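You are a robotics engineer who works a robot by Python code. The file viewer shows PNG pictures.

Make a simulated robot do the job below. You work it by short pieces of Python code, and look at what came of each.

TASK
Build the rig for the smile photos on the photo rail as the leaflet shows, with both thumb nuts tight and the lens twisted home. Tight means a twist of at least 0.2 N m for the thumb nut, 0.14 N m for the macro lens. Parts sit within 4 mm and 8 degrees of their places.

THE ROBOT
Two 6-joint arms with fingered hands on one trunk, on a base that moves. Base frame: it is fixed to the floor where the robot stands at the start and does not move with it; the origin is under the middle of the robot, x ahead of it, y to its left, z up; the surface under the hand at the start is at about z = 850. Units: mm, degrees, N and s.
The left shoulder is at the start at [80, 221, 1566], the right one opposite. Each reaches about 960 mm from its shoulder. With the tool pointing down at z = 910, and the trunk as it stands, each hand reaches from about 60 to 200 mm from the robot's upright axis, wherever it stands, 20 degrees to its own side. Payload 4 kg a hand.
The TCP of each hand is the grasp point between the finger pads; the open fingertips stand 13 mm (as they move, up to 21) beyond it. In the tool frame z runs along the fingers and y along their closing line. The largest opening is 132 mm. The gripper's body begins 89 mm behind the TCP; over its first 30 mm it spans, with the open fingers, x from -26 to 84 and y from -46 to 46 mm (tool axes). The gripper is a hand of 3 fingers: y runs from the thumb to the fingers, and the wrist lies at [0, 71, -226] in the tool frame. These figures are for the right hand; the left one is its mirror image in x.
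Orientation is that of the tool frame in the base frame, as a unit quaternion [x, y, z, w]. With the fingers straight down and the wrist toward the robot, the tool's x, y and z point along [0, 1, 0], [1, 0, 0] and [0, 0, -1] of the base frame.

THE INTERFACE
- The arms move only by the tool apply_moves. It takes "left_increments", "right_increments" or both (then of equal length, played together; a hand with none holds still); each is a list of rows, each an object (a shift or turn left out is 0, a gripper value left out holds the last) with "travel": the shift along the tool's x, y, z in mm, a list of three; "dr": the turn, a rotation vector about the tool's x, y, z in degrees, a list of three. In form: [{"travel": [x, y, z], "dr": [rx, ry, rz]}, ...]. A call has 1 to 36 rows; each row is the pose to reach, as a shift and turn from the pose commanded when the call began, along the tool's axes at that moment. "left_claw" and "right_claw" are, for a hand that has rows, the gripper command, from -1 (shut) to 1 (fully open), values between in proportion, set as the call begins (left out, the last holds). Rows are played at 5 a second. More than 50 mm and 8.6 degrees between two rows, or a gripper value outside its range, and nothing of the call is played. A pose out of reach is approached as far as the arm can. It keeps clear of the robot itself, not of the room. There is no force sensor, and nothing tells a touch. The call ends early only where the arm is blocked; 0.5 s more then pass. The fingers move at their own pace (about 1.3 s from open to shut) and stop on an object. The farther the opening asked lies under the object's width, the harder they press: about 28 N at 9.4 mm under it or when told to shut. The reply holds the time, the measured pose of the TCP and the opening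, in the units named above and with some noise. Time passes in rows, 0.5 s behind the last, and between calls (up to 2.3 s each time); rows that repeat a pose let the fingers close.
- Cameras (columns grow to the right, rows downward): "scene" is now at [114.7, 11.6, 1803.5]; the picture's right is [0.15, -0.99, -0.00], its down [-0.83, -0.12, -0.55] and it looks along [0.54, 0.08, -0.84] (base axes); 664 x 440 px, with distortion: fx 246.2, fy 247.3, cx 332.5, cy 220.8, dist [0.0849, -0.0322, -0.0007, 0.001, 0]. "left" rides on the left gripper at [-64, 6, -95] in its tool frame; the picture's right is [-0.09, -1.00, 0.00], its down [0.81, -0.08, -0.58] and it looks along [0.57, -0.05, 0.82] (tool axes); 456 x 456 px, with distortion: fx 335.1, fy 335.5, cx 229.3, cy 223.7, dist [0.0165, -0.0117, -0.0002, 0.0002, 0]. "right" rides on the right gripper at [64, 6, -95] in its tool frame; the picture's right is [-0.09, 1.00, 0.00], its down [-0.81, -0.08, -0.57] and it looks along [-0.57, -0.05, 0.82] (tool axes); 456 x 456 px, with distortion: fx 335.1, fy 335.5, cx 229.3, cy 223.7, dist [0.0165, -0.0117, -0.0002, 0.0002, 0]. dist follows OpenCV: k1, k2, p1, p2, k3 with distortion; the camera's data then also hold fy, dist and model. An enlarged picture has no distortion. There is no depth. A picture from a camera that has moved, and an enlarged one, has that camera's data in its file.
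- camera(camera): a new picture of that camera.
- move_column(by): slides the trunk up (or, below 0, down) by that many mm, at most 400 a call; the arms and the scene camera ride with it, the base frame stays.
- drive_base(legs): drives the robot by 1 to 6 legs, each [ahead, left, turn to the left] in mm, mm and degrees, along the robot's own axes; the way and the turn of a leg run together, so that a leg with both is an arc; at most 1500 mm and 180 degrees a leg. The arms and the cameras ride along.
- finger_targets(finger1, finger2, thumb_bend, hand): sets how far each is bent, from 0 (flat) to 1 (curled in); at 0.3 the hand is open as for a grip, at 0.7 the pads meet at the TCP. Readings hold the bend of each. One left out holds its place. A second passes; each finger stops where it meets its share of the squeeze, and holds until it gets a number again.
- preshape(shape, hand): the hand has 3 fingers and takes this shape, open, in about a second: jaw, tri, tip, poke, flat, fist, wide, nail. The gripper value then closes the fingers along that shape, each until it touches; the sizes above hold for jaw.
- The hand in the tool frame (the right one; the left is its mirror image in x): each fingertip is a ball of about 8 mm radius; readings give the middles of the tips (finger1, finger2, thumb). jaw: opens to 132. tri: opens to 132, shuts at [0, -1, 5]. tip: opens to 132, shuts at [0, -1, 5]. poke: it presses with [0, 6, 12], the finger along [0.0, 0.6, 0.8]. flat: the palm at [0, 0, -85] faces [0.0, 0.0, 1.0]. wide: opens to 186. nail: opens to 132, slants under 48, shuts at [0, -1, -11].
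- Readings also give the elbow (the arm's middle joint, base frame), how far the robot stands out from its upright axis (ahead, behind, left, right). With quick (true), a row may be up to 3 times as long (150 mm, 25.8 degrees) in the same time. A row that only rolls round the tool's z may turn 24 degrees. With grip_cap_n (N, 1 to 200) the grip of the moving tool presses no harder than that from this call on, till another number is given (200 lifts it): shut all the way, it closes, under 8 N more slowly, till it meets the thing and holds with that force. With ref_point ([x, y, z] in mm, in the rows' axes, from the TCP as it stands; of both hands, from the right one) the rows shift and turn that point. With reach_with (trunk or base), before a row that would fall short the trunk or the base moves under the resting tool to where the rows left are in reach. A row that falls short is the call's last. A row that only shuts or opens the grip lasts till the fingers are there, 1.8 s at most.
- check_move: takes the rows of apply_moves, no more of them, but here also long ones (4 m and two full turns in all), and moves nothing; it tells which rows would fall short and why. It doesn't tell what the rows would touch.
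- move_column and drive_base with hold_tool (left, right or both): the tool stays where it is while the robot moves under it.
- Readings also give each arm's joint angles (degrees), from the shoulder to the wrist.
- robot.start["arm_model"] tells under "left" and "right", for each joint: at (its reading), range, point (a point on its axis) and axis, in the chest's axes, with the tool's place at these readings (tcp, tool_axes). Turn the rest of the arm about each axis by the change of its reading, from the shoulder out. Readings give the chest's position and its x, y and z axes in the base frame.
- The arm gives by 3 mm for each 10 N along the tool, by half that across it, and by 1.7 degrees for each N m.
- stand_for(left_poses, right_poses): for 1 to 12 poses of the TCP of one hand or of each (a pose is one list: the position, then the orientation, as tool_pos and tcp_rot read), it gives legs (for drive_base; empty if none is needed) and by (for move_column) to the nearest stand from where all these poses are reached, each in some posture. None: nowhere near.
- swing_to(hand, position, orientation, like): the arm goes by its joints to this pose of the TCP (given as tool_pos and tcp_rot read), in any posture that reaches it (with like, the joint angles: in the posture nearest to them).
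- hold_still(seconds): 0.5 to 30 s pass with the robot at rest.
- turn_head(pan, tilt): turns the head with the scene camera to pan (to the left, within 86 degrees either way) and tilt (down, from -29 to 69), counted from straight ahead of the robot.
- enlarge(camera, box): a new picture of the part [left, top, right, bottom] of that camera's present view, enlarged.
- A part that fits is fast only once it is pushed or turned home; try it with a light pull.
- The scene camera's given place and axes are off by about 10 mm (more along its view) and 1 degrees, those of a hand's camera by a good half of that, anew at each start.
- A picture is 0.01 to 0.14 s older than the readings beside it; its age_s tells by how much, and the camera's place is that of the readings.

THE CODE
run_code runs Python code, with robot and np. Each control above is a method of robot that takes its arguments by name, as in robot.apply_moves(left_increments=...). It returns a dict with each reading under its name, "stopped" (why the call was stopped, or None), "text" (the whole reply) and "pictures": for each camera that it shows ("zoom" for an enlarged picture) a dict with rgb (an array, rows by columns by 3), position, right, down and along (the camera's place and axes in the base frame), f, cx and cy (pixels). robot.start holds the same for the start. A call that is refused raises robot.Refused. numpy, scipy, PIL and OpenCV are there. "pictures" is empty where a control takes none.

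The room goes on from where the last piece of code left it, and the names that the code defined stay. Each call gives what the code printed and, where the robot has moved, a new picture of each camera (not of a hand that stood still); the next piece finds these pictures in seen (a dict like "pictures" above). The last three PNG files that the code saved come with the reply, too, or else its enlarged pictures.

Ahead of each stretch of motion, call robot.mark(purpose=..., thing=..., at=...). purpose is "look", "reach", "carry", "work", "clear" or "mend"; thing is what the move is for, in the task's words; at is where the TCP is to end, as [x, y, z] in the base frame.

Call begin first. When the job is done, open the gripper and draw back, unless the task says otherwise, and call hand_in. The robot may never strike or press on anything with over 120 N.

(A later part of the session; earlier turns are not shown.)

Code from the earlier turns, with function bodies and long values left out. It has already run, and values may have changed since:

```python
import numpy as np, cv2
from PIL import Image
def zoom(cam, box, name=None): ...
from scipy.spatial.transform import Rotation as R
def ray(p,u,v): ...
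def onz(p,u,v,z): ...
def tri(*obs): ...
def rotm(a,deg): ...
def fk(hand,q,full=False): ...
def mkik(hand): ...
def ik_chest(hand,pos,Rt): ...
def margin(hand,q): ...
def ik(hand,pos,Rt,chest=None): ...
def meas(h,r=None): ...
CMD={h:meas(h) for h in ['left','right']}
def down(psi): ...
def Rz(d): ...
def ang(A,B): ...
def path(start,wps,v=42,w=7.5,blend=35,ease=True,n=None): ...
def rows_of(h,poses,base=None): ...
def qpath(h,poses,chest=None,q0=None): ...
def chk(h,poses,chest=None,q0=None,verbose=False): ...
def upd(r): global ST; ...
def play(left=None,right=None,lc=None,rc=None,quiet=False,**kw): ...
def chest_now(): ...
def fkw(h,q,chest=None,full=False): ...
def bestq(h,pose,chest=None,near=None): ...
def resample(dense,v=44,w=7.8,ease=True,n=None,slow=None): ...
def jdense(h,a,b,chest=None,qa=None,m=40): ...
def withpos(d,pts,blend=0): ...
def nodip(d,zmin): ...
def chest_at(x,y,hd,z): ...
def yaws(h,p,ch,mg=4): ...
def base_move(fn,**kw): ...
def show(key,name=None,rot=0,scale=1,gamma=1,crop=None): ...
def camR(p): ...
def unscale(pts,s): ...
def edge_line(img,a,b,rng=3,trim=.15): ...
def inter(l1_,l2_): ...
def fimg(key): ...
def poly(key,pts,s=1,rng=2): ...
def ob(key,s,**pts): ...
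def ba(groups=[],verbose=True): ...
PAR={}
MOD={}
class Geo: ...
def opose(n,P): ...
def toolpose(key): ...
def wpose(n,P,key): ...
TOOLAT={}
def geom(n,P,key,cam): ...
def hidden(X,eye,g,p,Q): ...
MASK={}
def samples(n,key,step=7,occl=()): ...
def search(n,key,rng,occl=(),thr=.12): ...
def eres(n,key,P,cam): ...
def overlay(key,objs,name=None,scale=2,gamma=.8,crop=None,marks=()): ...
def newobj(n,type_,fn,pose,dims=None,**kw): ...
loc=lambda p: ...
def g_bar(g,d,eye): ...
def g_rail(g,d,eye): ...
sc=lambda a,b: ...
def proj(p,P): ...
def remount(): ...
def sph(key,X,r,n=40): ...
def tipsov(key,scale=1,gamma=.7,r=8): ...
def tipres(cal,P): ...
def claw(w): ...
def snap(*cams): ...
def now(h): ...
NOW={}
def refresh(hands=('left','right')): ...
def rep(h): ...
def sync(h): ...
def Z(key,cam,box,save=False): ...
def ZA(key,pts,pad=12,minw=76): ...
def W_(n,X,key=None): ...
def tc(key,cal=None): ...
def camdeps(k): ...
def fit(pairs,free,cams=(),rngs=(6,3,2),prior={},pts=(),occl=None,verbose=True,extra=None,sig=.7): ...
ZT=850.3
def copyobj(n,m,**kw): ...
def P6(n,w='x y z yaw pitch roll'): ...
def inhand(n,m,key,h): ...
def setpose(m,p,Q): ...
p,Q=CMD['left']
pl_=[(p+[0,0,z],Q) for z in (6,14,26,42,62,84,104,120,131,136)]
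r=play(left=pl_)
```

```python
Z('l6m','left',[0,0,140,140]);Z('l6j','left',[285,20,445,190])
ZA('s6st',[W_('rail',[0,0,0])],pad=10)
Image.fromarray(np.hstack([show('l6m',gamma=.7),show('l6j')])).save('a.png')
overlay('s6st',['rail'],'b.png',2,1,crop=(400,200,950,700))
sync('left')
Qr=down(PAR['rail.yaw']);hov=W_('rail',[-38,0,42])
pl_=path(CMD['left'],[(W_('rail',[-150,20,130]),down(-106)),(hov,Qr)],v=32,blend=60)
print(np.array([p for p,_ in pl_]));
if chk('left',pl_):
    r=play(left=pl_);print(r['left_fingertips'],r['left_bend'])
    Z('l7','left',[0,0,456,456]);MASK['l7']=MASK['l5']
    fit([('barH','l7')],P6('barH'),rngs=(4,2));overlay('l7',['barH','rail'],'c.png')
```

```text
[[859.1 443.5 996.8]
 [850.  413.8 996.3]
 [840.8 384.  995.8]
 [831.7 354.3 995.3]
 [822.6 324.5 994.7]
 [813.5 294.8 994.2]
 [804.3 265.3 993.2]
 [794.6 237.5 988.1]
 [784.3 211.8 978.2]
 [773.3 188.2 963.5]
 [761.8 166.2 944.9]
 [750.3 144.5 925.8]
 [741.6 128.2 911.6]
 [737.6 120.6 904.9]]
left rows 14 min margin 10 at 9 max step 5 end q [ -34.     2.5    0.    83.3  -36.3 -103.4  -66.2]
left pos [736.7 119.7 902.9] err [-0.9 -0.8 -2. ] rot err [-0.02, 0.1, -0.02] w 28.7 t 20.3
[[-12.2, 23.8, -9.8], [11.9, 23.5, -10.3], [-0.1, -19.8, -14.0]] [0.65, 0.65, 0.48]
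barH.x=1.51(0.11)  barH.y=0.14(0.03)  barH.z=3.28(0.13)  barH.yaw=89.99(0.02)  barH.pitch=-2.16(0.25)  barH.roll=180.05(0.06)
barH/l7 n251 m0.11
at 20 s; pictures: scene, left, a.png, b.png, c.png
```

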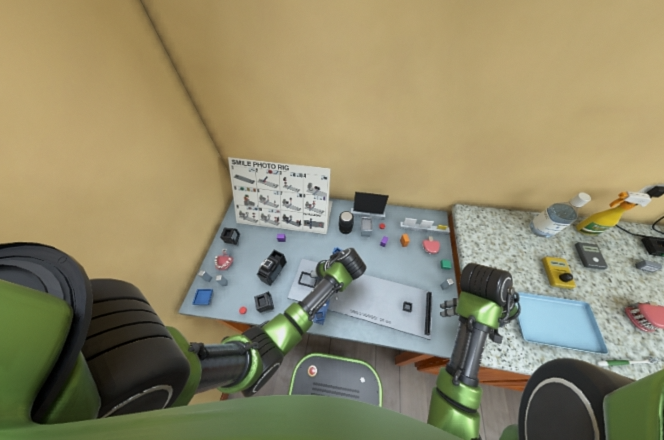

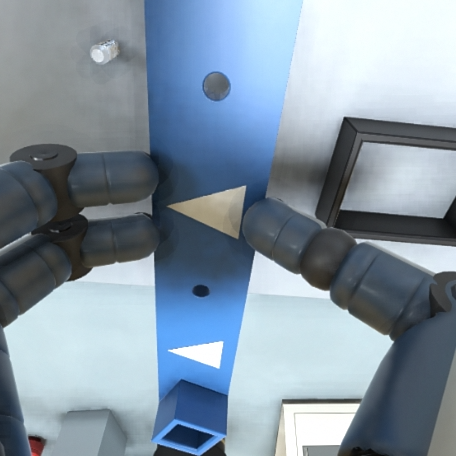

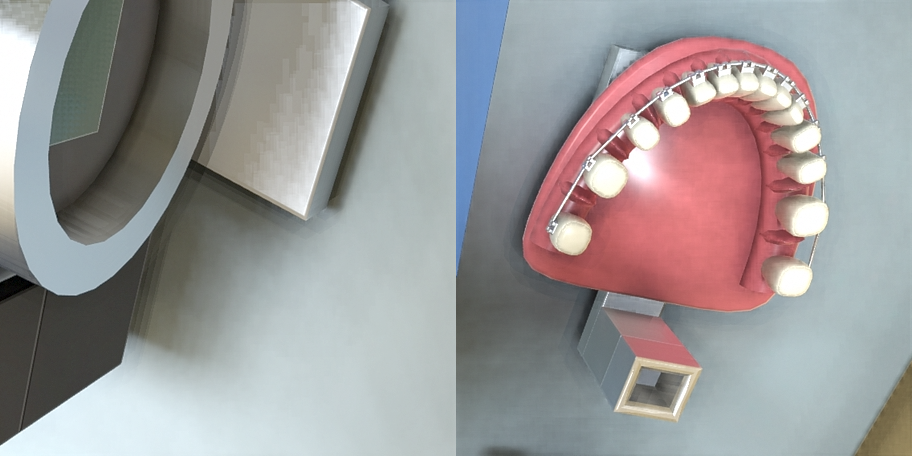

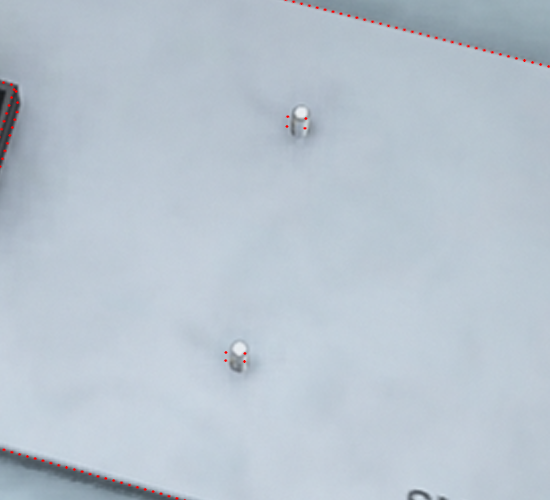

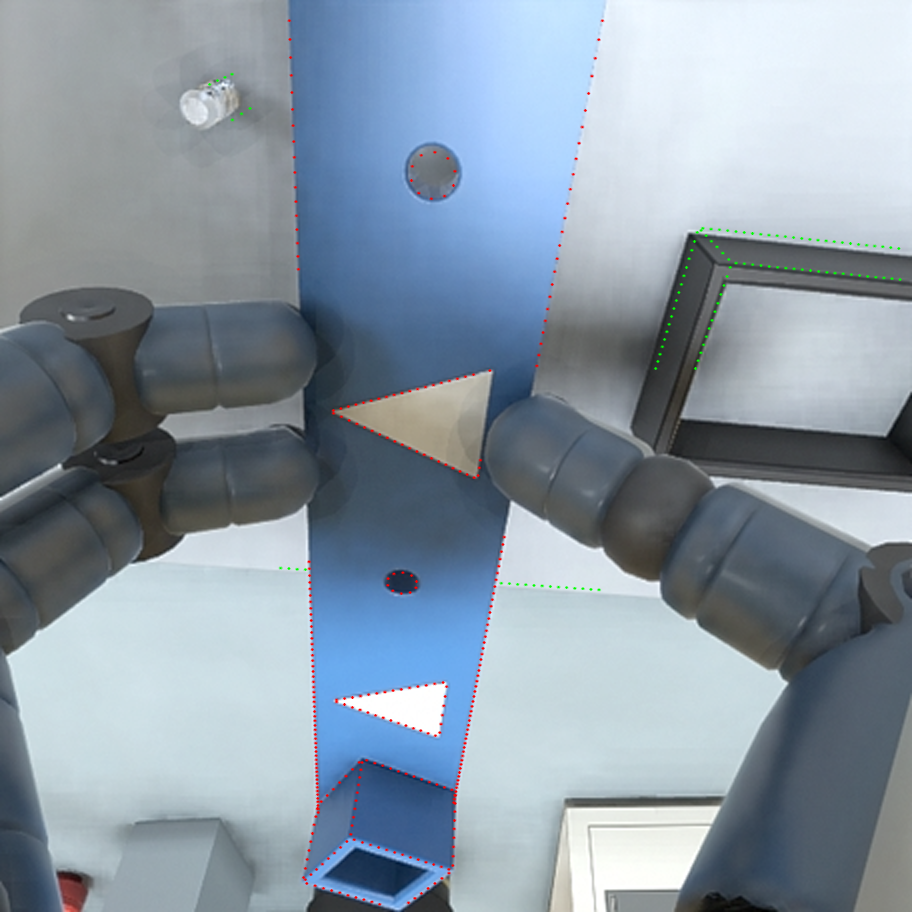

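```python
Z('l7s','left',[66,14,142,90]);Z('l7h','left',[178,48,254,124]);Z('l7k','left',[300,100,456,256])
Image.fromarray(np.hstack([show('l7s'),show('l7h')])).save('a.png')
ZA('s7',[W_('rail',[0,0,0])],pad=10);overlay('s7',['barH'],'b.png',1.5,1)
```

```text
at 20 s; pictures: a.png, b.png
```

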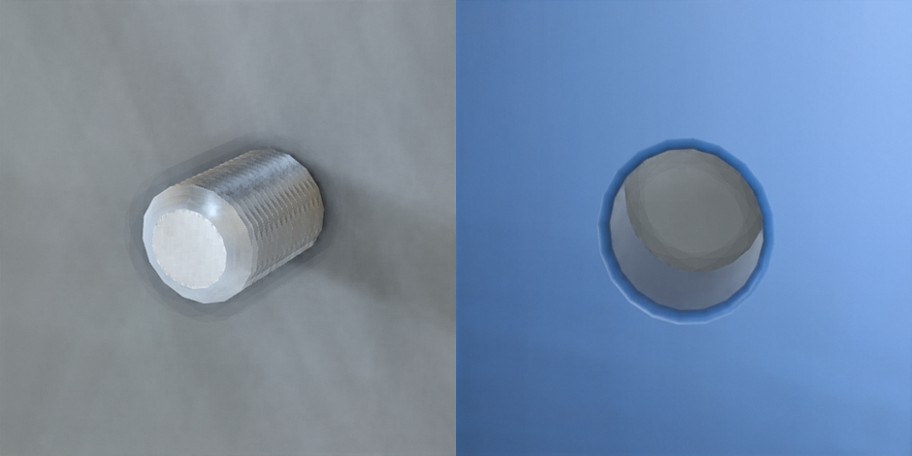

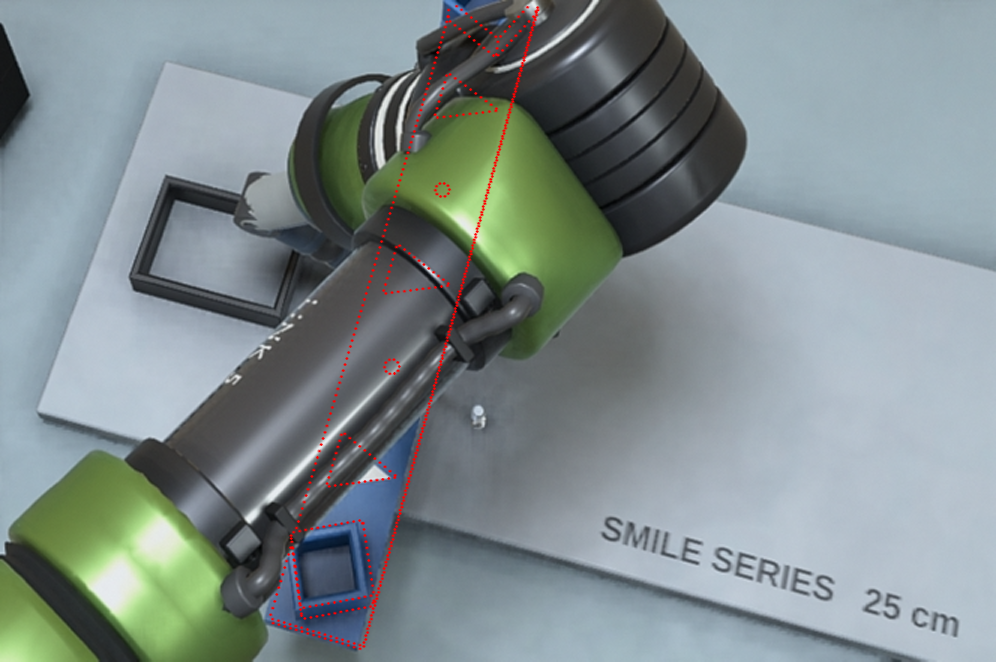

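```python
def g_rail(g,d,eye):
    xs=np.linspace(d('cx')-d('L')/2,d('cx')+d('L')/2,9);w=d('W')/2
    g.loop([[x,w,0] for x in xs]+[[x,-w,0] for x in xs[::-1]]);g.solid(d('cx'),0,d('L'),d('W'),-12,0)
    g.frame(d('sx'),0,d('sL'),d('sW'),3.5,0,d('sH'))
    g.frame(d('mx'),0,d('mW'),d('mW'),3.5,0,d('mH'))
    g.box(d('bx'),0,d('bW'),d('bL'),0,d('bH'))
MOD['rail']['fn']=g_rail
def g_stud(g,d,eye):
    g.cylz(0,0,d('r'),0,d('H')-1,eye,n=12);g.circ(0,0,d('rt'),d('H'),12)
newobj('stN','stud',g_stud,[1.5,-40,0,0],dict(r=3,rt=2,H=18),parent='rail');newobj('stF','stud',g_stud,[1.5,40,0,0],parent='rail')
top=lambda d:np.array([0,0,d('H')])
print(tri((tc('l7s'),190,249),(tc('s6st'),*unscale((400+239,200+348),2))))
MASK['l7k']=[[(0,340),(456,420),(456,456),(0,456)]]
copyobj('rail','railL');fit([('railL','l7'),('railL','l7k')],P6('railL','x y yaw'),rngs=(12,6,3,1.5),occl=['barH','railL'])
fit([('railL','l7'),('railL','l7k')],P6('railL','x y z yaw'),rngs=(3,1.5),occl=['barH','railL'])
newobj('stL','stud',g_stud,[1.5,-40,0,0],parent='railL')
fit([('stL','l7s')],['stL.x','stL.y','stud:H','stud:r','stud:rt'],pts=[('stL','l7s',top,(190,249)),('stL','l7s',[0,0,0],(271,200))],rngs=(6,3,2))
for n,uv in(('stN',(639,548)),('stF',(701,313))): fit([],[n+'.x',n+'.y'],pts=[(n,'s6st',top,unscale(uv,2))])
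copyobj('rail','railS');fit([('railS','s6st')],P6('railS','x y yaw'),rngs=(3,1.5))
Image.fromarray(np.hstack([overlay('l7s',['stL'],scale=1),overlay('l7k',['railL'],scale=1)])).save('a.png')
```

```text
(array([687.2,  95.2, 885.3]), [0.7, 0.7])
railL.x=726.46(0.10)  railL.y=84.61(0.03)  railL.yaw=-108.21(0.05)
railL/l7 n49 m0.41 | railL/l7k n117 m0.57
railL.x=729.38(0.24)  railL.y=86.40(0.16)  railL.z=857.25(0.48)  railL.yaw=-107.96(0.05)
railL/l7 n39 m0.20 | railL/l7k n120 m0.08
stL.x=8.41(0.02)  stL.y=-40.14(0.01)  stud:H=16.96(0.06)  stud:r=3.13(0.01)  stud:rt=1.94(0.02)
stL/l7s n104 m0.30
stN.x=1.10(0.94)  stN.y=-39.34(0.94)

stF.x=1.37(0.98)  stF.y=40.48(1.03)

railS.x=726.00(0.04)  railS.y=84.19(0.06)  railS.yaw=-107.86(0.02)
railS/s6st n271 m0.22
at 20 s; pictures: a.png
```

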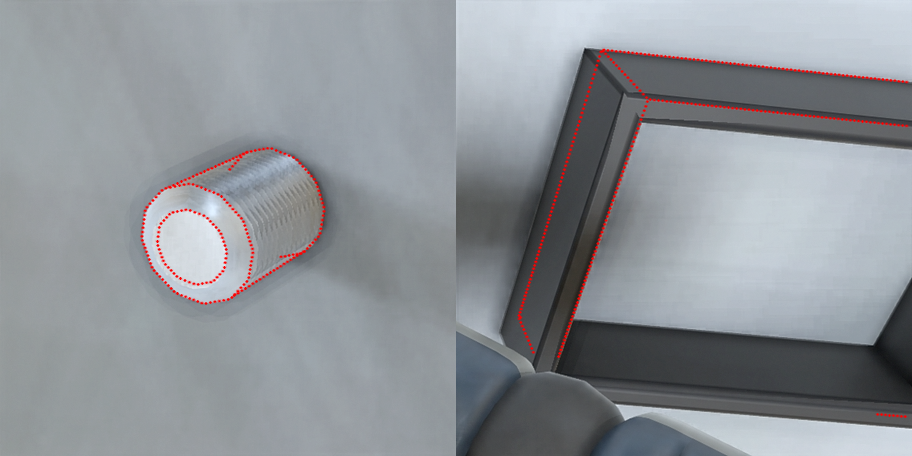

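```python
copyobj('rail','railL')
sk=lambda a,b,t:(lambda d:np.array([d('sx')+a*d('sL')/2,b*d('sW')/2,t*d('sH')]))
PL=[('railL','l7k',sk(1,-1,0),(129,48)),('railL','l7k',sk(1,-1,1),(169,94))]
fit([('railL','l7'),('railL','l7k')],P6('railL','x y yaw'),pts=PL,prior={'railL.yaw':.2},rngs=(3,1.5),occl=['barH','railL'])
fit([('railL','l7'),('railL','l7k')],P6('railL','x y z yaw'),pts=PL,rngs=(2,1.5),occl=['barH','railL'])
PAR['stL.x']=1.5;PAR['stL.y']=-40
fit([('stL','l7s')],['stL.x','stL.y','stud:H','stud:r','stud:rt'],pts=[('stL','l7s',top,(190,249)),('stL','l7s',[0,0,0],(271,200))],rngs=(6,3,2))
print(W_('stL',[0,0,PAR['stud:H']]),W_('stN',[0,0,PAR['stud:H']]))
Image.fromarray(np.hstack([overlay('l7s',['stL'],scale=1),overlay('l7k',['railL'],scale=1)])).save('a.png')
```

```text
railL.x=725.71(0.09)  railL.y=82.00(0.03)  railL.yaw=-108.15(0.05)
railL/l7 n56 m0.48 | railL/l7k n151 m0.41
railL.x=727.85(0.18)  railL.y=87.38(0.16)  railL.z=846.62(0.34)  railL.yaw=-110.89(0.15)
railL/l7 n34 m0.49 | railL/l7k n82 m0.37
stL.x=13.84(0.02)  stL.y=-35.95(0.01)  stud:H=18.09(0.07)  stud:r=3.36(0.01)  stud:rt=2.07(0.02)
stL/l7s n106 m0.33
[689.3  87.3 864.7] [688.2  95.4 881. ]
at 20 s; pictures: a.png
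```

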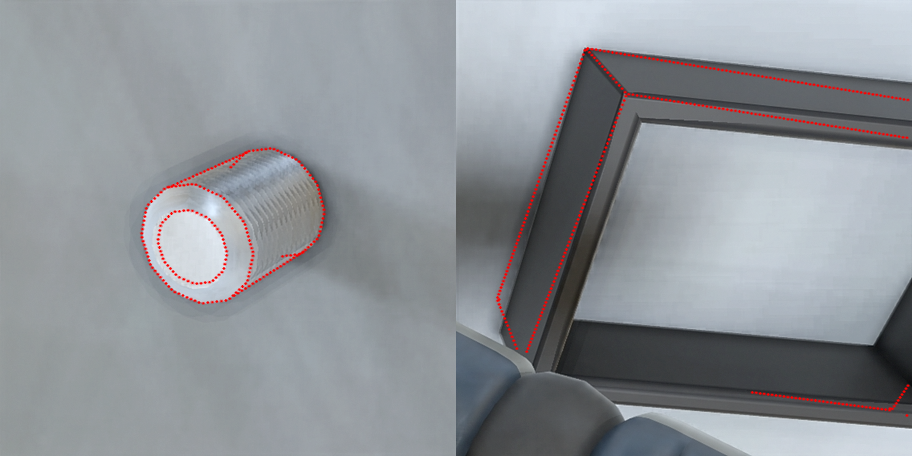

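```python
copyobj('rail','railL')
fit([('railL','l7'),('railL','l7k')],P6('railL','x y yaw'),pts=PL,prior={'railL.yaw':.2},rngs=(3,1.5),occl=['barH','railL'],verbose=False)
fit([('railL','l7'),('railL','l7k')],P6('railL','x y z yaw'),rngs=(3,2,1.5),occl=['barH','railL'])
PAR['stL.x']=1.5;PAR['stL.y']=-40
fit([('stL','l7s')],['stL.x','stL.y','stud:H','stud:r','stud:rt'],pts=[('stL','l7s',top,(190,249)),('stL','l7s',[0,0,0],(271,200))],rngs=(6,3,2))
print(W_('stL',[0,0,PAR['stud:H']]),W_('stN',[0,0,PAR['stud:H']]))
overlay('l7',['railL','barH'],'b.png')
Image.fromarray(np.hstack([overlay('l7s',['stL'],scale=1),overlay('l7k',['railL'],scale=1)])).save('a.png')
```

```text
railL.x=728.59(0.20)  railL.y=83.71(0.13)  railL.z=857.14(0.40)  railL.yaw=-107.93(0.04)
railL/l7 n49 m0.36 | railL/l7k n134 m0.06
stL.x=5.63(0.02)  stL.y=-40.20(0.01)  stud:H=16.97(0.06)  stud:r=3.13(0.01)  stud:rt=1.95(0.02)
stL/l7s n106 m0.30
[688.6  90.7 874.1] [688.2  95.4 879.9]
at 20 s; pictures: b.png, a.png
```

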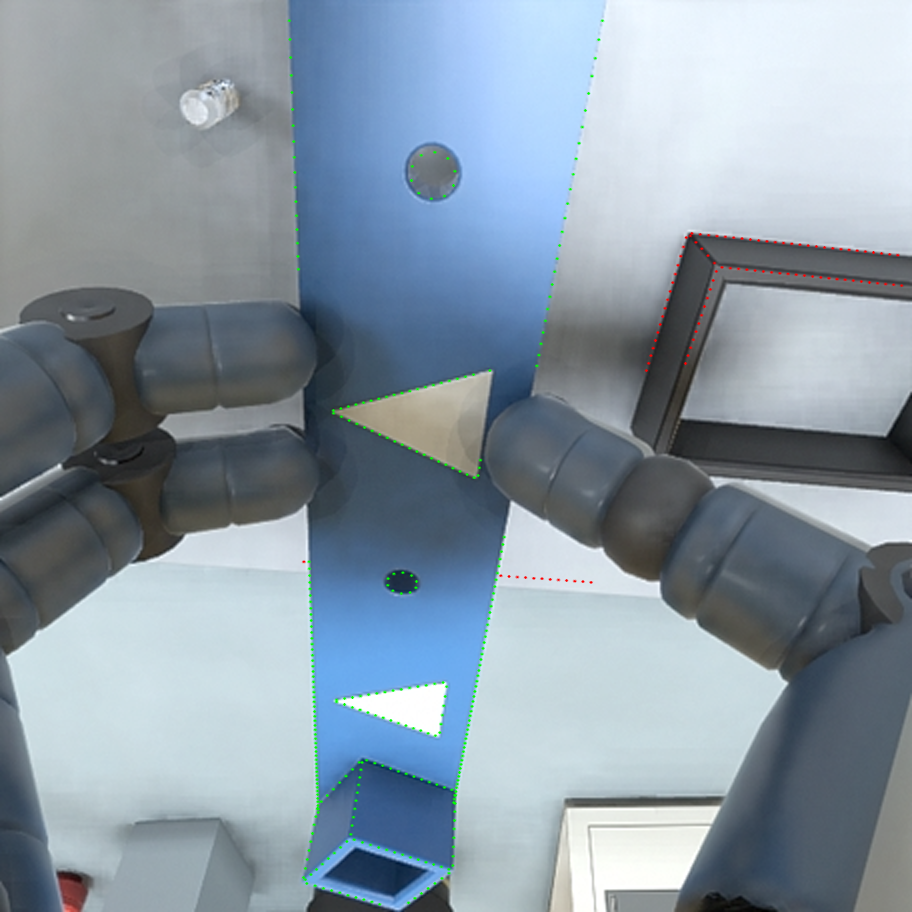

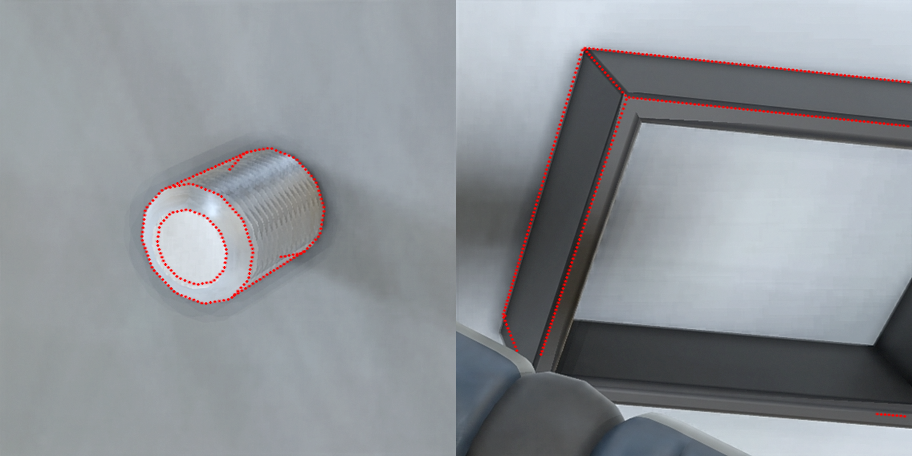

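```python
copyobj('rail','railL');PAR['railL.z']=862.7
MASK['l7']=[[(0,140),(165,140),(165,275),(80,275),(0,330)],[(240,185),(310,205),(456,270),(456,380),(240,260)]]
fit([('railL','l7'),('railL','l7k')],P6('railL','x y yaw'),pts=PL,prior={'railL.yaw':.2},rngs=(3,),occl=['barH','railL'],verbose=False)
fit([('railL','l7'),('railL','l7k')],P6('railL','x y yaw')+['rail:sH','rail:sW'],rngs=(3,2,1.5),occl=['barH','railL'])
PAR['stL.x']=1.5;PAR['stL.y']=-40
fit([('stL','l7s')],['stL.x','stL.y','stud:H','stud:r','stud:rt'],pts=[('stL','l7s',top,(190,249)),('stL','l7s',[0,0,0],(271,200))],rngs=(6,3,2))
print(W_('stL',[0,0,PAR['stud:H']]),W_('stN',[0,0,PAR['stud:H']]))
def g_bar(g,d,eye):
    g.box(0,0,d('W'),d('L'),0,d('T'),bot=True,vert=False)
    for y in(1,-1):
        g.frame(0,y*d('sy'),d('sW'),d('sW'),3.5,d('T'),d('sH'),-y*d('sa'))
        g.circ(0,y*d('hy'),d('hr'),d('T'),16)
    for y in(-1,0,1):
        g.loop([[d('t1'),y*d('ty'),d('T')],[d('t0'),y*d('ty')+d('tw'),d('T')],[d('t0'),y*d('ty')-d('tw'),d('T')]])
MOD['bar']['fn']=MOD['barH']['fn']=g_bar;PAR['bar:hr']=3.7
fit([('barH','l7'),('barH','l7h')],P6('barH')+['bar:hr','bar:hy'],rngs=(4,2))
print('hole top',W_('barH',[0,-PAR['bar:hy'],PAR['bar:T']]),onz(tc('l7h'),230,231,W_('barH',[0,-40,PAR['bar:T']])[2]),W_('barH',[0,40,PAR['bar:T']]))
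overlay('l7h',['barH'],'a.png',1)
```

```text
railL.x=726.68(0.11)  railL.y=82.22(0.04)  railL.yaw=-107.93(0.04)  rail:sH=19.72(0.06)  rail:sW=47.80(0.13)
railL/l7 n84 m0.18 | railL/l7k n141 m0.16
stL.x=1.99(0.02)  stL.y=-39.77(0.01)  stud:H=16.36(0.06)  stud:r=3.01(0.01)  stud:rt=1.88(0.02)
stL/l7s n104 m0.29
[688.2  92.6 879.1] [688.2  95.4 879.3]
barH.x=1.46(0.10)  barH.y=0.15(0.03)  barH.z=3.26(0.13)  barH.yaw=89.98(0.02)  barH.pitch=-2.23(0.22)  barH.roll=180.05(0.06)  bar:hr=3.74(0.01)  bar:hy=39.76(0.07)
barH/l7 n269 m0.12 | barH/l7h n59 m0.54
hole top [700.1 131.  907.2] [699.8 131.2 907.2] [776.  106.6 907.1]
at 20 s; pictures: a.png
```

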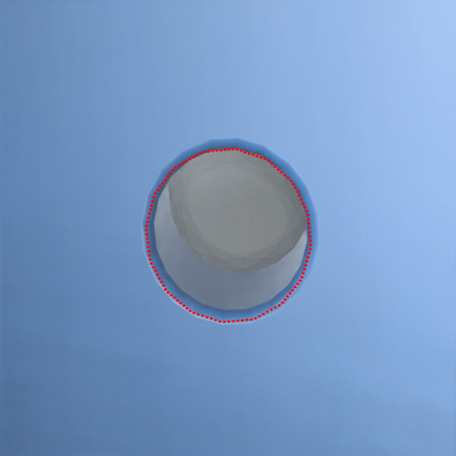

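```python
def tool_for(m,p,Q):
    hp,hQ=opose(m,PAR);T=Q@hQ.T;return p-T@hp,T
def wp(n):
    p,Q=opose(n,PAR)
    if MOD[n].get('hand'): tp,T=NOW[MOD[n]['hand']];p,Q=tp+T@p,T@Q
    return p,Q
def rel(n,m):
    p,Q=wp(n);q,Qm=wp(m);return np.round(Qm.T@(p-q),2),np.round(R.from_matrix(Qm.T@Q).as_euler('ZYX',degrees=True),2)
sync('left')
Qt=Rz(PAR['railL.yaw'])@rotm([0,1,0],1.0*np.sign(rel('barH','railL')[1][1]));print(rel('barH','railL'))
goal=tool_for('barH',W_('railL',[2.0,0.1,20]),Qt)
pl_=path(CMD['left'],[(goal[0]+[0,0,8],goal[1]),goal],v=20,blend=8)
r=play(left=pl_)
Z('l8','left',[0,0,456,456]);MASK['l8']=MASK['l7'];Z('l8h','left',[178,48,254,124])
fit([('barH','l8')],P6('barH'),rngs=(3,2));print(rel('barH','railL'))
overlay('l8h',['stL'],'a.png',1);overlay('l8',['railL','barH'],'b.png')
```

```text
(array([-38.6,  -0.6,  36.9]), array([ 0.1,  2.2, -0. ]))
left pos [725.9  79.5 886.5] err [ 1.1 -1.5  0.5] rot err [0.27, 0.15, 0.19] w 28.6 t 21.5
barH.x=1.31(0.08)  barH.y=-0.12(0.03)  barH.z=3.41(0.11)  barH.yaw=90.02(0.02)  barH.pitch=-1.34(0.25)  barH.roll=180.05(0.06)
barH/l8 n271 m0.13
(array([ 2.8,  1.4, 20.4]), array([ 0.1,  0.3, -0.2]))
at 22 s; pictures: scene, left, a.png, b.png
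```

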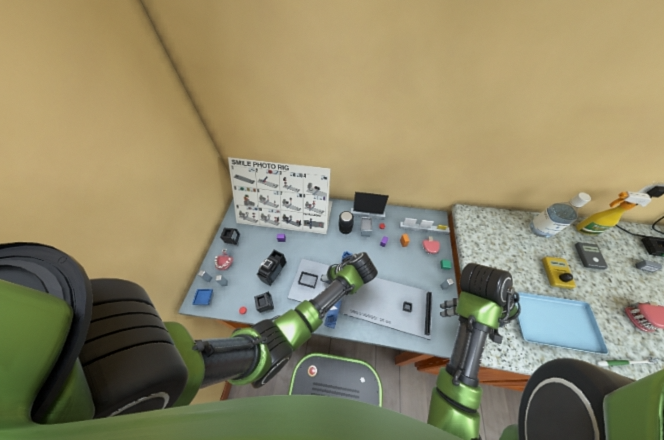

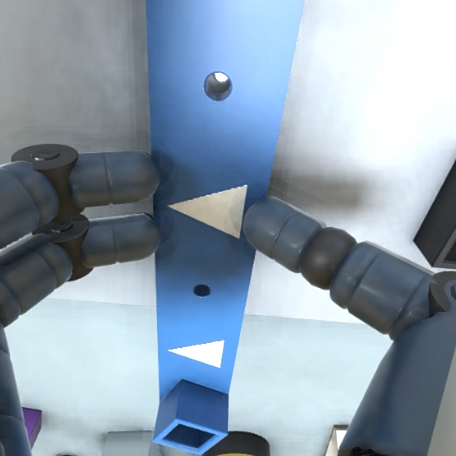

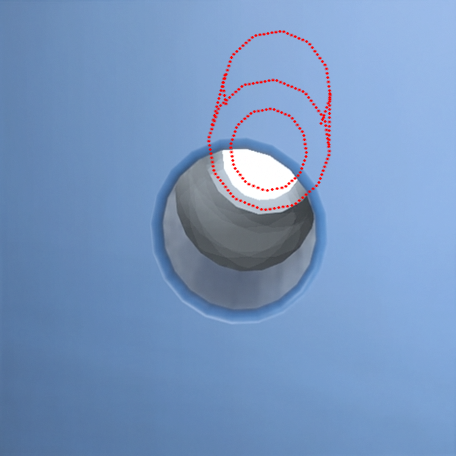

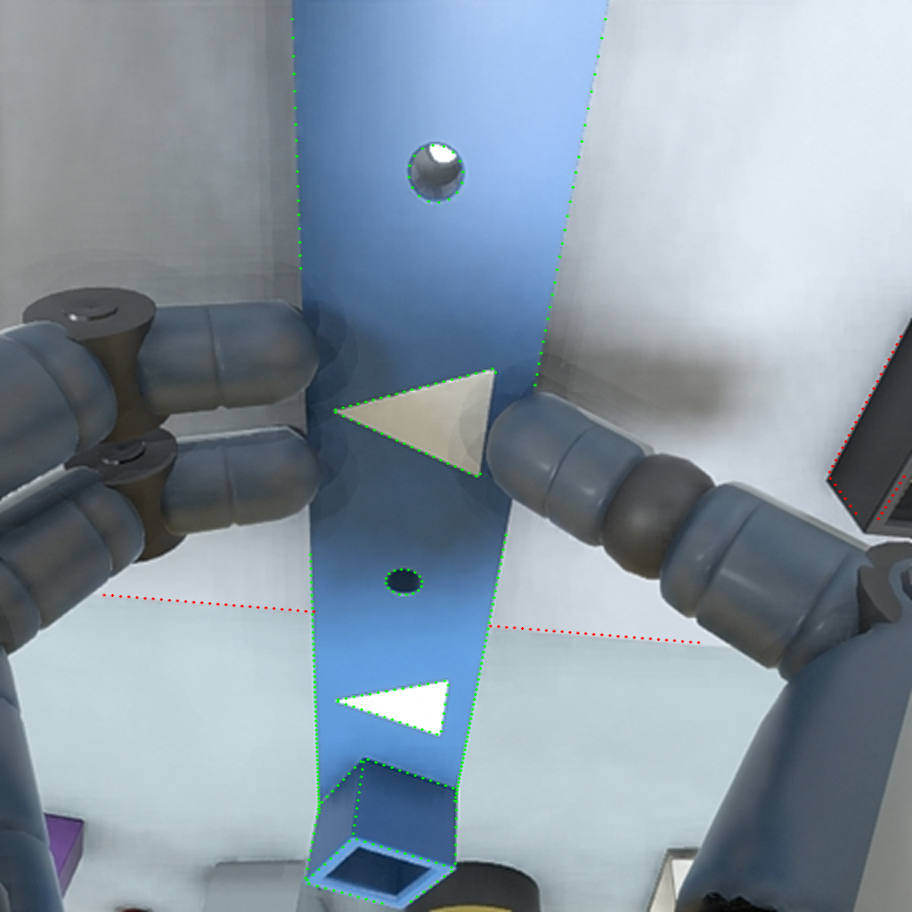

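```python
sync('left')
Qt=Rz(PAR['railL.yaw'])@rotm([0,1,0],0.3)
pl_=[tool_for('barH',W_('railL',[2.1,0.4,z]),Qt) for z in (19,16,13.5,11.5)]
r=play(left=pl_)
Z('l9','left',[0,0,456,456]);MASK['l9']=MASK['l7'];Z('l9h','left',[178,48,254,124])
fit([('barH','l9')],P6('barH'),rngs=(3,2));print(rel('barH','railL'))
overlay('l9h',['stL'],'a.png',1)
```

```text
left pos [725.4  82.8 878.4] err [0.2 2.3 0.8] rot err [0.08, -0.18, -0.2] w 28.4 t 22.8
barH.x=1.10(0.09)  barH.y=-0.08(0.03)  barH.z=3.43(0.13)  barH.yaw=89.90(0.02)  barH.pitch=-1.31(0.24)  barH.roll=179.54(0.06)
barH/l9 n268 m0.15
(array([-0.1, -0.3, 12.3]), array([-0.1,  0.4, -0.4]))
at 23 s; pictures: scene, left, a.png
```

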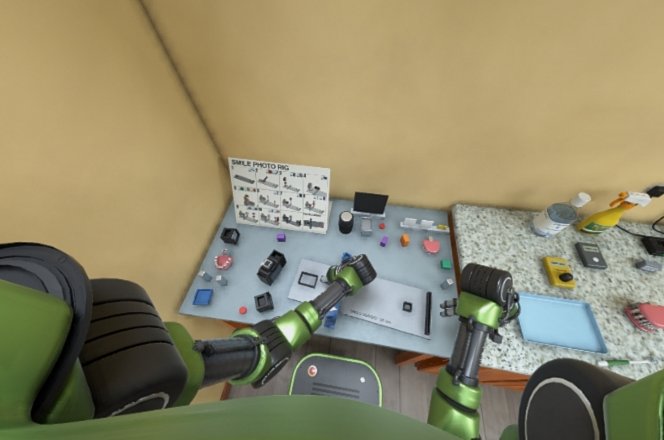

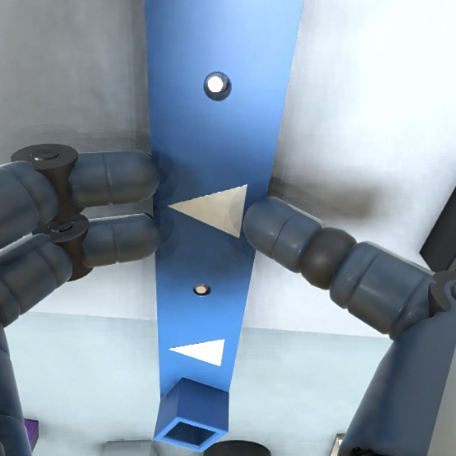

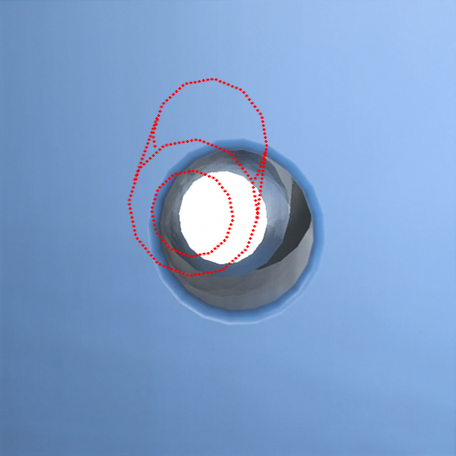

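```python
p,Q=CMD['left']
pl_=[(p-[0,0,z],Q) for z in (4,8,11,13.5,15)]
r=play(left=pl_)
Z('l10','left',[0,0,456,456]);MASK['l10']=MASK['l7'];Z('l10h','left',[178,48,254,124])
fit([('barH','l10')],P6('barH'),rngs=(3,2));print(rel('barH','railL'),r['left_fingertips'])
overlay('l10h',['stL'],'a.png',1)
```

```text
left pos [724.4  82.3 867.8] err [-0.7  1.9  5.2] rot err [0.09, -0.34, -0.18] w 29.4 t 24.0
barH.x=1.37(0.10)  barH.y=-0.53(0.03)  barH.z=3.05(0.13)  barH.yaw=89.86(0.02)  barH.pitch=-0.78(0.24)  barH.roll=179.63(0.06)
barH/l10 n265 m0.11
(array([ 0.1, -0.8,  2. ]), array([-0. , -0.1, -0.1])) [[-11.6, 22.2, -10.8], [12.0, 22.8, -11.3], [0.1, -22.0, -14.4]]
at 24 s; pictures: scene, left, a.png
```

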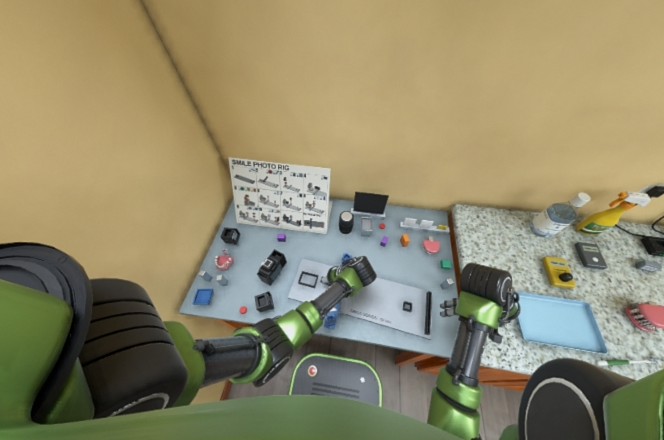

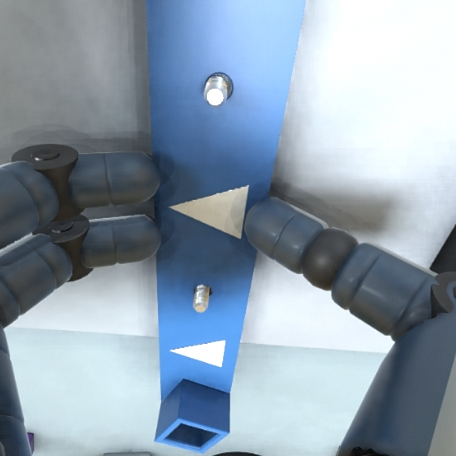

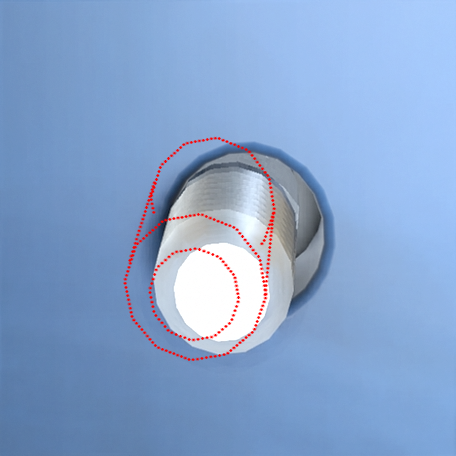

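```python
copyobj('stL','st2')
fit([('st2','l10h')],P6('st2','x y z'),pts=[('st2','l10h',top,(222,291))],prior={'st2.z':1},rngs=(6,3,2),occl=['st2'])
print(rel('barH','st2'))
copyobj('railL','rail2');fit([('rail2','l10')],P6('rail2','y'),rngs=(3,2),occl=['barH','rail2'])
Z('l10e','left',[120,270,280,430])
Image.fromarray(np.hstack([overlay('l10h',['st2'],None,1),show('l10e')])).save('a.png')
ZA('s10',[W_('rail',[0,-100,0])],pad=10);show('s10','b.png',0,1.5)
```

```text
st2.x=0.79(0.01)  st2.y=-40.22(0.04)  st2.z=0.37(0.14)
st2/l10h n102 m0.49
(array([-0.7, 39.4,  1.6]), array([-0. , -0.1, -0.1]))
rail2.y=82.48(0.29)
rail2/l10 n50 m0.20
at 24 s; pictures: a.png, b.png
```

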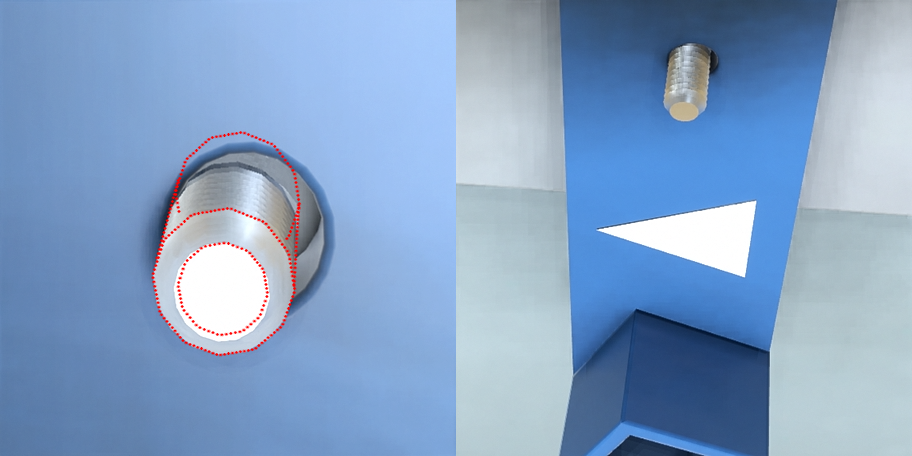

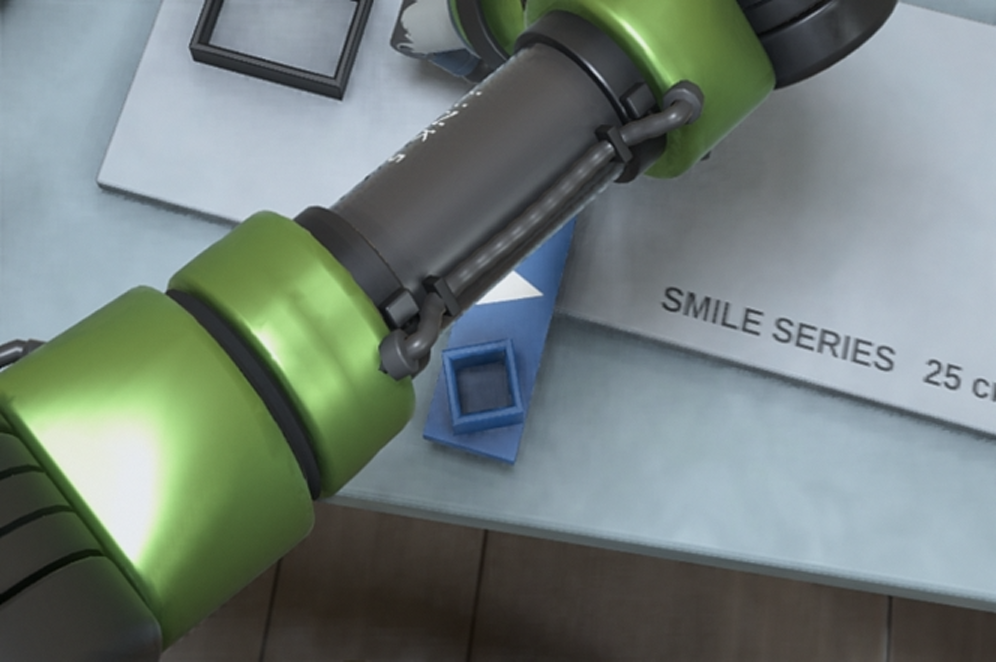

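```python
c=tc('l10e');hb=W_('barH',[0,PAR['bar:hy'],PAR['bar:T']]);print(hb,proj(c,hb))
for dz in(6,7,8,9,10):
    p,Q=wp('barH');print(dz,Q.T@(onz(c,228.5,111,hb[2]+dz)-p),Q.T@(onz(tc('l10h'),222,291,hb[2]+dz)-p))
```

```text
[763.7  70.1 872.1] [[236.3  61.2]]
6 [ 0.5 43.5 13.5] [  0.7 -39.   13.3]
7 [ 0.4 42.3 14.5] [  0.7 -39.3  14.3]
8 [ 0.4 41.1 15.5] [  0.7 -39.6  15.3]
9 [ 0.4 39.9 16.5] [  0.7 -39.8  16.3]
10 [ 0.4 38.7 17.5] [  0.6 -40.1  17.3]
at 24 s; pictures: none, as the robot has not moved
```

```python
p_,Q_=wp('barH');copyobj('bar','bar0');MOD['bar']['parent']='rail';setpose('bar',np.array([1.0,0,0]),np.eye(3))
robot.mark(purpose='clear',thing='flash bar',at=[725,82,940])
p,Q=CMD['left']
r=play(left=[(p+[0,0,3],Q)],lc=claw(50),grip_cap_n=200,quiet=True)
nut=tri((tc('s1L'),303,380),(tc('l1'),235,214),(tc('l2'),262,27));print(nut)
nutp=nut[0]
robot.mark(purpose='reach',thing='thumb nut',at=[nutp[0],nutp[1],865])
Qn=down(-100)
pl_=path(CMD['left'],[(p+[0,0,70],Q),((700,250,965),down(-104)),((nutp[0]+5,nutp[1]-30,965),Qn),((nutp[0],nutp[1],945),Qn)],v=42,blend=35)
if chk('left',pl_): r=play(left=pl_)
r=upd(robot.preshape(shape='tri',hand='left'));print(r['left_fingertips'])
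refresh();Z('l11','left',[0,0,456,456]);ZA('l11n',[nutp],pad=30);show('l11n','a.png',0,1.5)
```

```text
(array([665.3, 445.6, 862.4]), [1.2, 0.7, 0.6])
left rows 13 min margin 5 at 2 max step 10 end q [  22.8  -24.3    0.   114.4  -38.1  -75.9 -107.3]
left pos [664.7 447.8 943.5] err [-0.6  2.2 -1.5] rot err [-0.21, -0.35, 0.08] w 49.8 t 28.8
[[-11.9, 71.2, 6.1], [12.3, 70.5, 6.1], [0.5, -73.0, 5.4]]
at 30 s; pictures: scene, left, a.png
```

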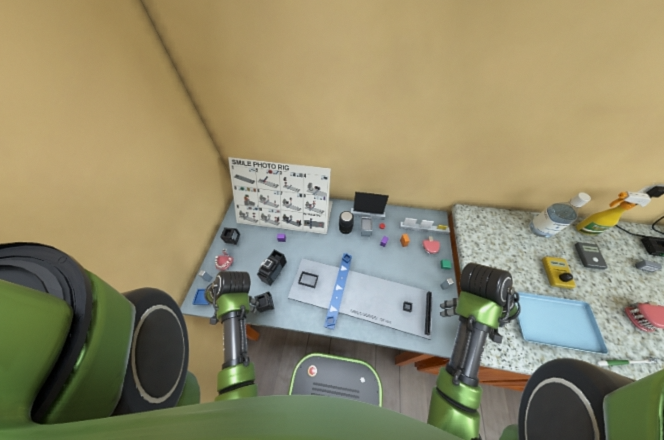

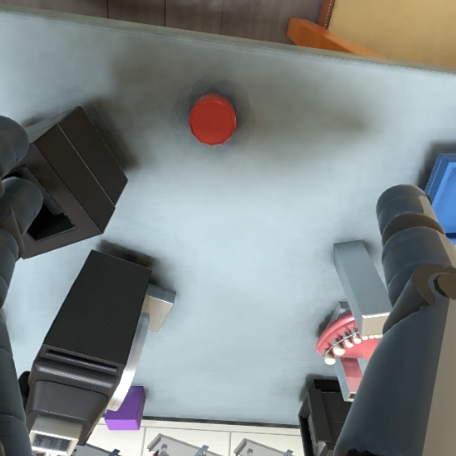

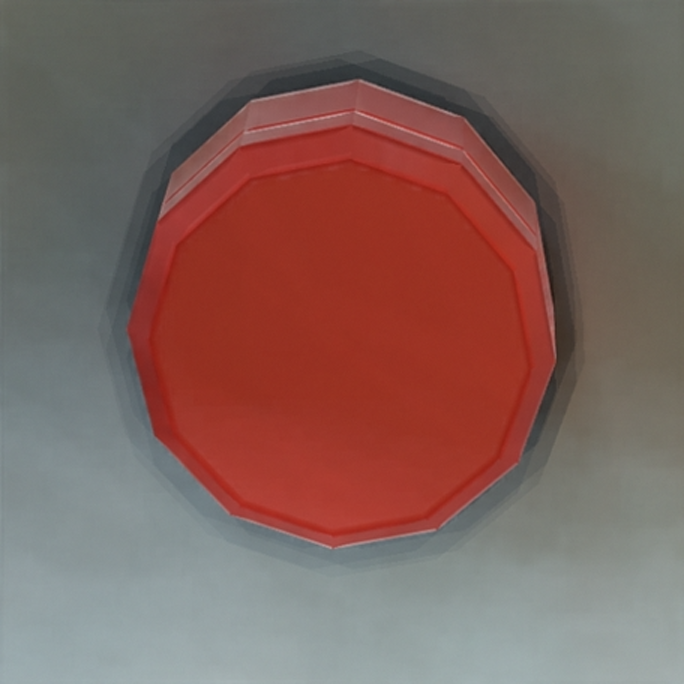

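```python
def ngon(r,z,n=12): return [np.array([r*np.cos(a),r*np.sin(a),z]) for a in np.arange(n)*2*np.pi/n]
def g_nut(g,d,eye):
    r,H,c=d('r'),d('H'),d('c');g.loop(ngon(r-c,H));g.loop(ngon(r,H-c));g.loop(ngon(r,0))
    for a,b in zip(ngon(r,0),ngon(r,H-c)): g.seg(a,b)
    for k in range(6): g.solid(0,0,2*r*.966,2*r*.259,0,H-c,15+30*k)
    for k in range(6): g.solid(0,0,2*(r-c)*.966,2*(r-c)*.259,0,H,15+30*k)
c=tc('l11n');ctr=onz(c,*unscale((341,347),1.5),864);v=onz(c,*unscale((351,159),1.5),864)
yaw0=np.degrees(np.arctan2(*(v-ctr)[[1,0]]));print(ctr,np.linalg.norm(v-ctr),yaw0)
newobj('nutL','nut',g_nut,[ctr[0],ctr[1],ZT,yaw0],dict(r=12,H=14,c=1.3))
vt=lambda k,lev:(lambda d:ngon(d('r')-(d('c') if lev==2 else 0),[0,d('H')-d('c'),d('H')][lev])[k])
fit([('nutL','l11n')],P6('nutL','x y yaw')+['nut:r','nut:H','nut:c'],pts=[('nutL','l11n',vt(0,2),unscale((351,159),1.5)),('nutL','l11n',vt(0,1),unscale((353,125),1.5)),('nutL','l11n',vt(0,0),unscale((360,80),1.5)),('nutL','l11n',vt(6,1),unscale((334,547),1.5))],rngs=(5,3,2))
overlay('l11n',['nutL'],'a.png',1.5)
Z('l11b','left',[0,230,200,456]);Z('l11f','left',[0,95,170,265]);Z('l11p','left',[290,140,456,456])
ZA('s11b',[[800,340,900]],pad=10);ZA('s11r',[W_('rail',[0,0,0])],pad=10)
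show('l11b','b.png',0,2,.6);overlay('s11r',['bar'],'c.png',1.5)
```

```text
[665.1 445.7 864. ] 11.108516367046363 171.2096351141473
nutL.x=666.23(0.02)  nutL.y=445.44(0.01)  nutL.yaw=171.40(0.11)  nut:r=13.23(0.01)  nut:H=11.61(0.06)  nut:c=1.50(0.01)
nutL/l11n n319 m0.23
at 30 s; pictures: a.png, b.png, c.png
```

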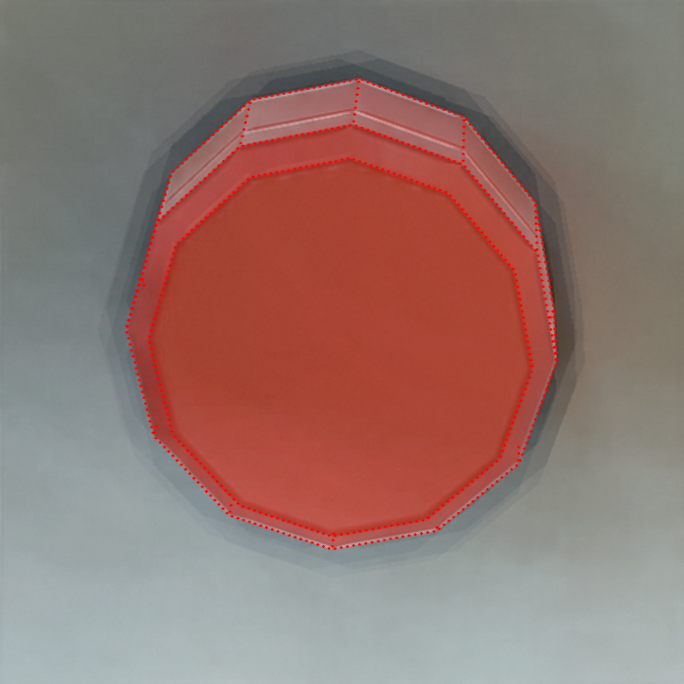

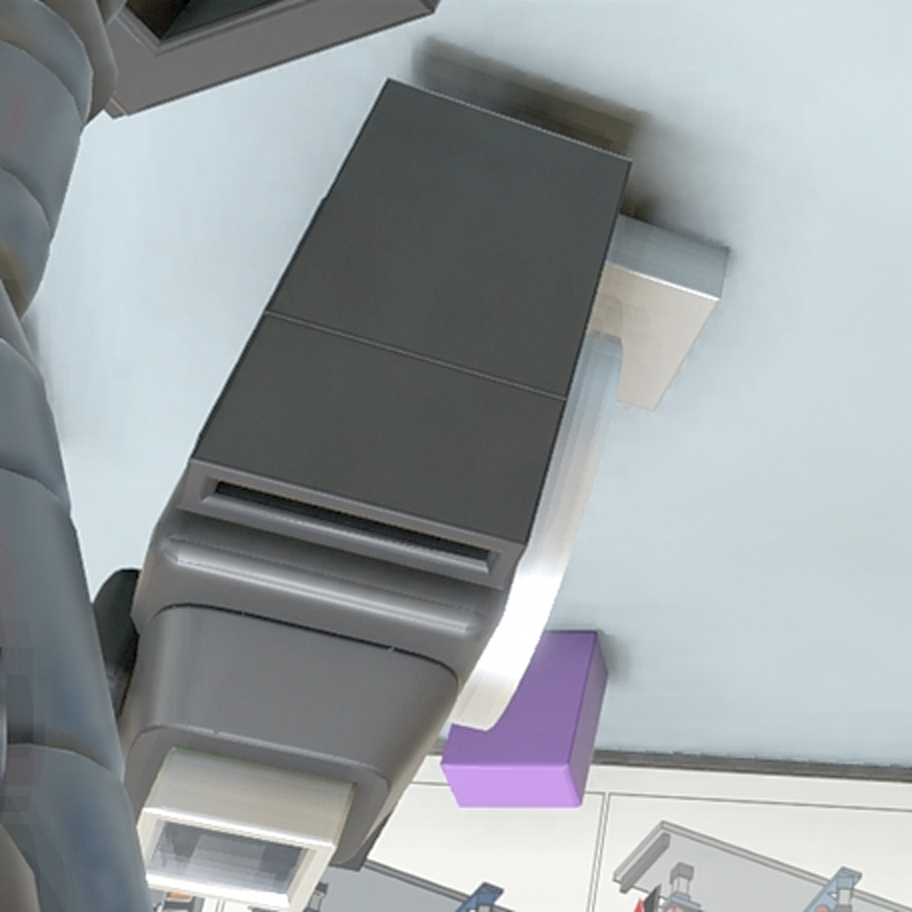

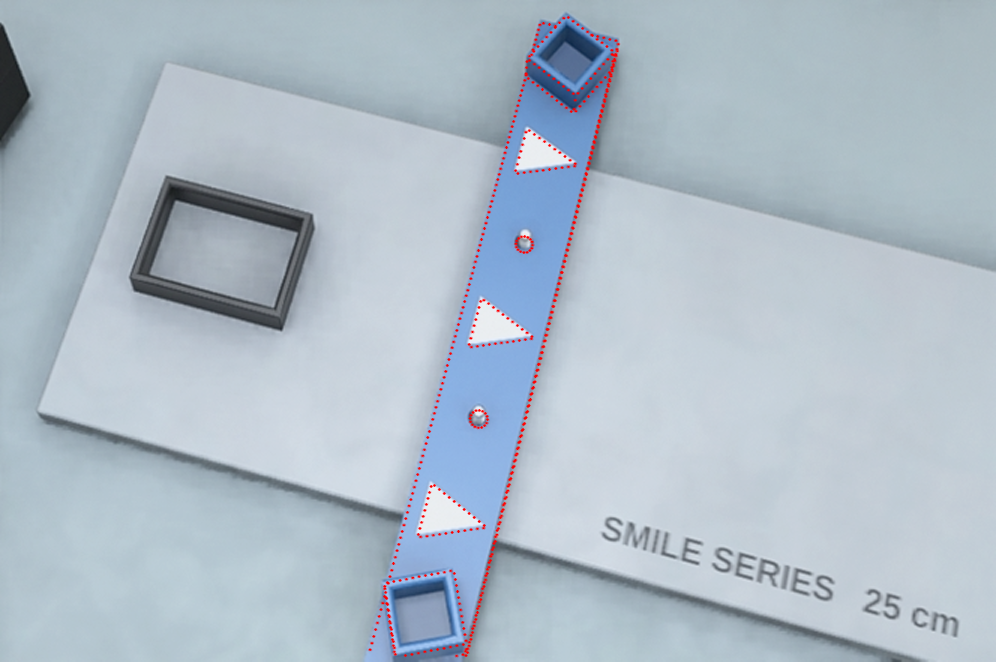

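```python
show('l11f','a.png',0,2,.55);show('s11b','b.png',0,1.5,.6)
```

```text
at 30 s; pictures: a.png, b.png
```

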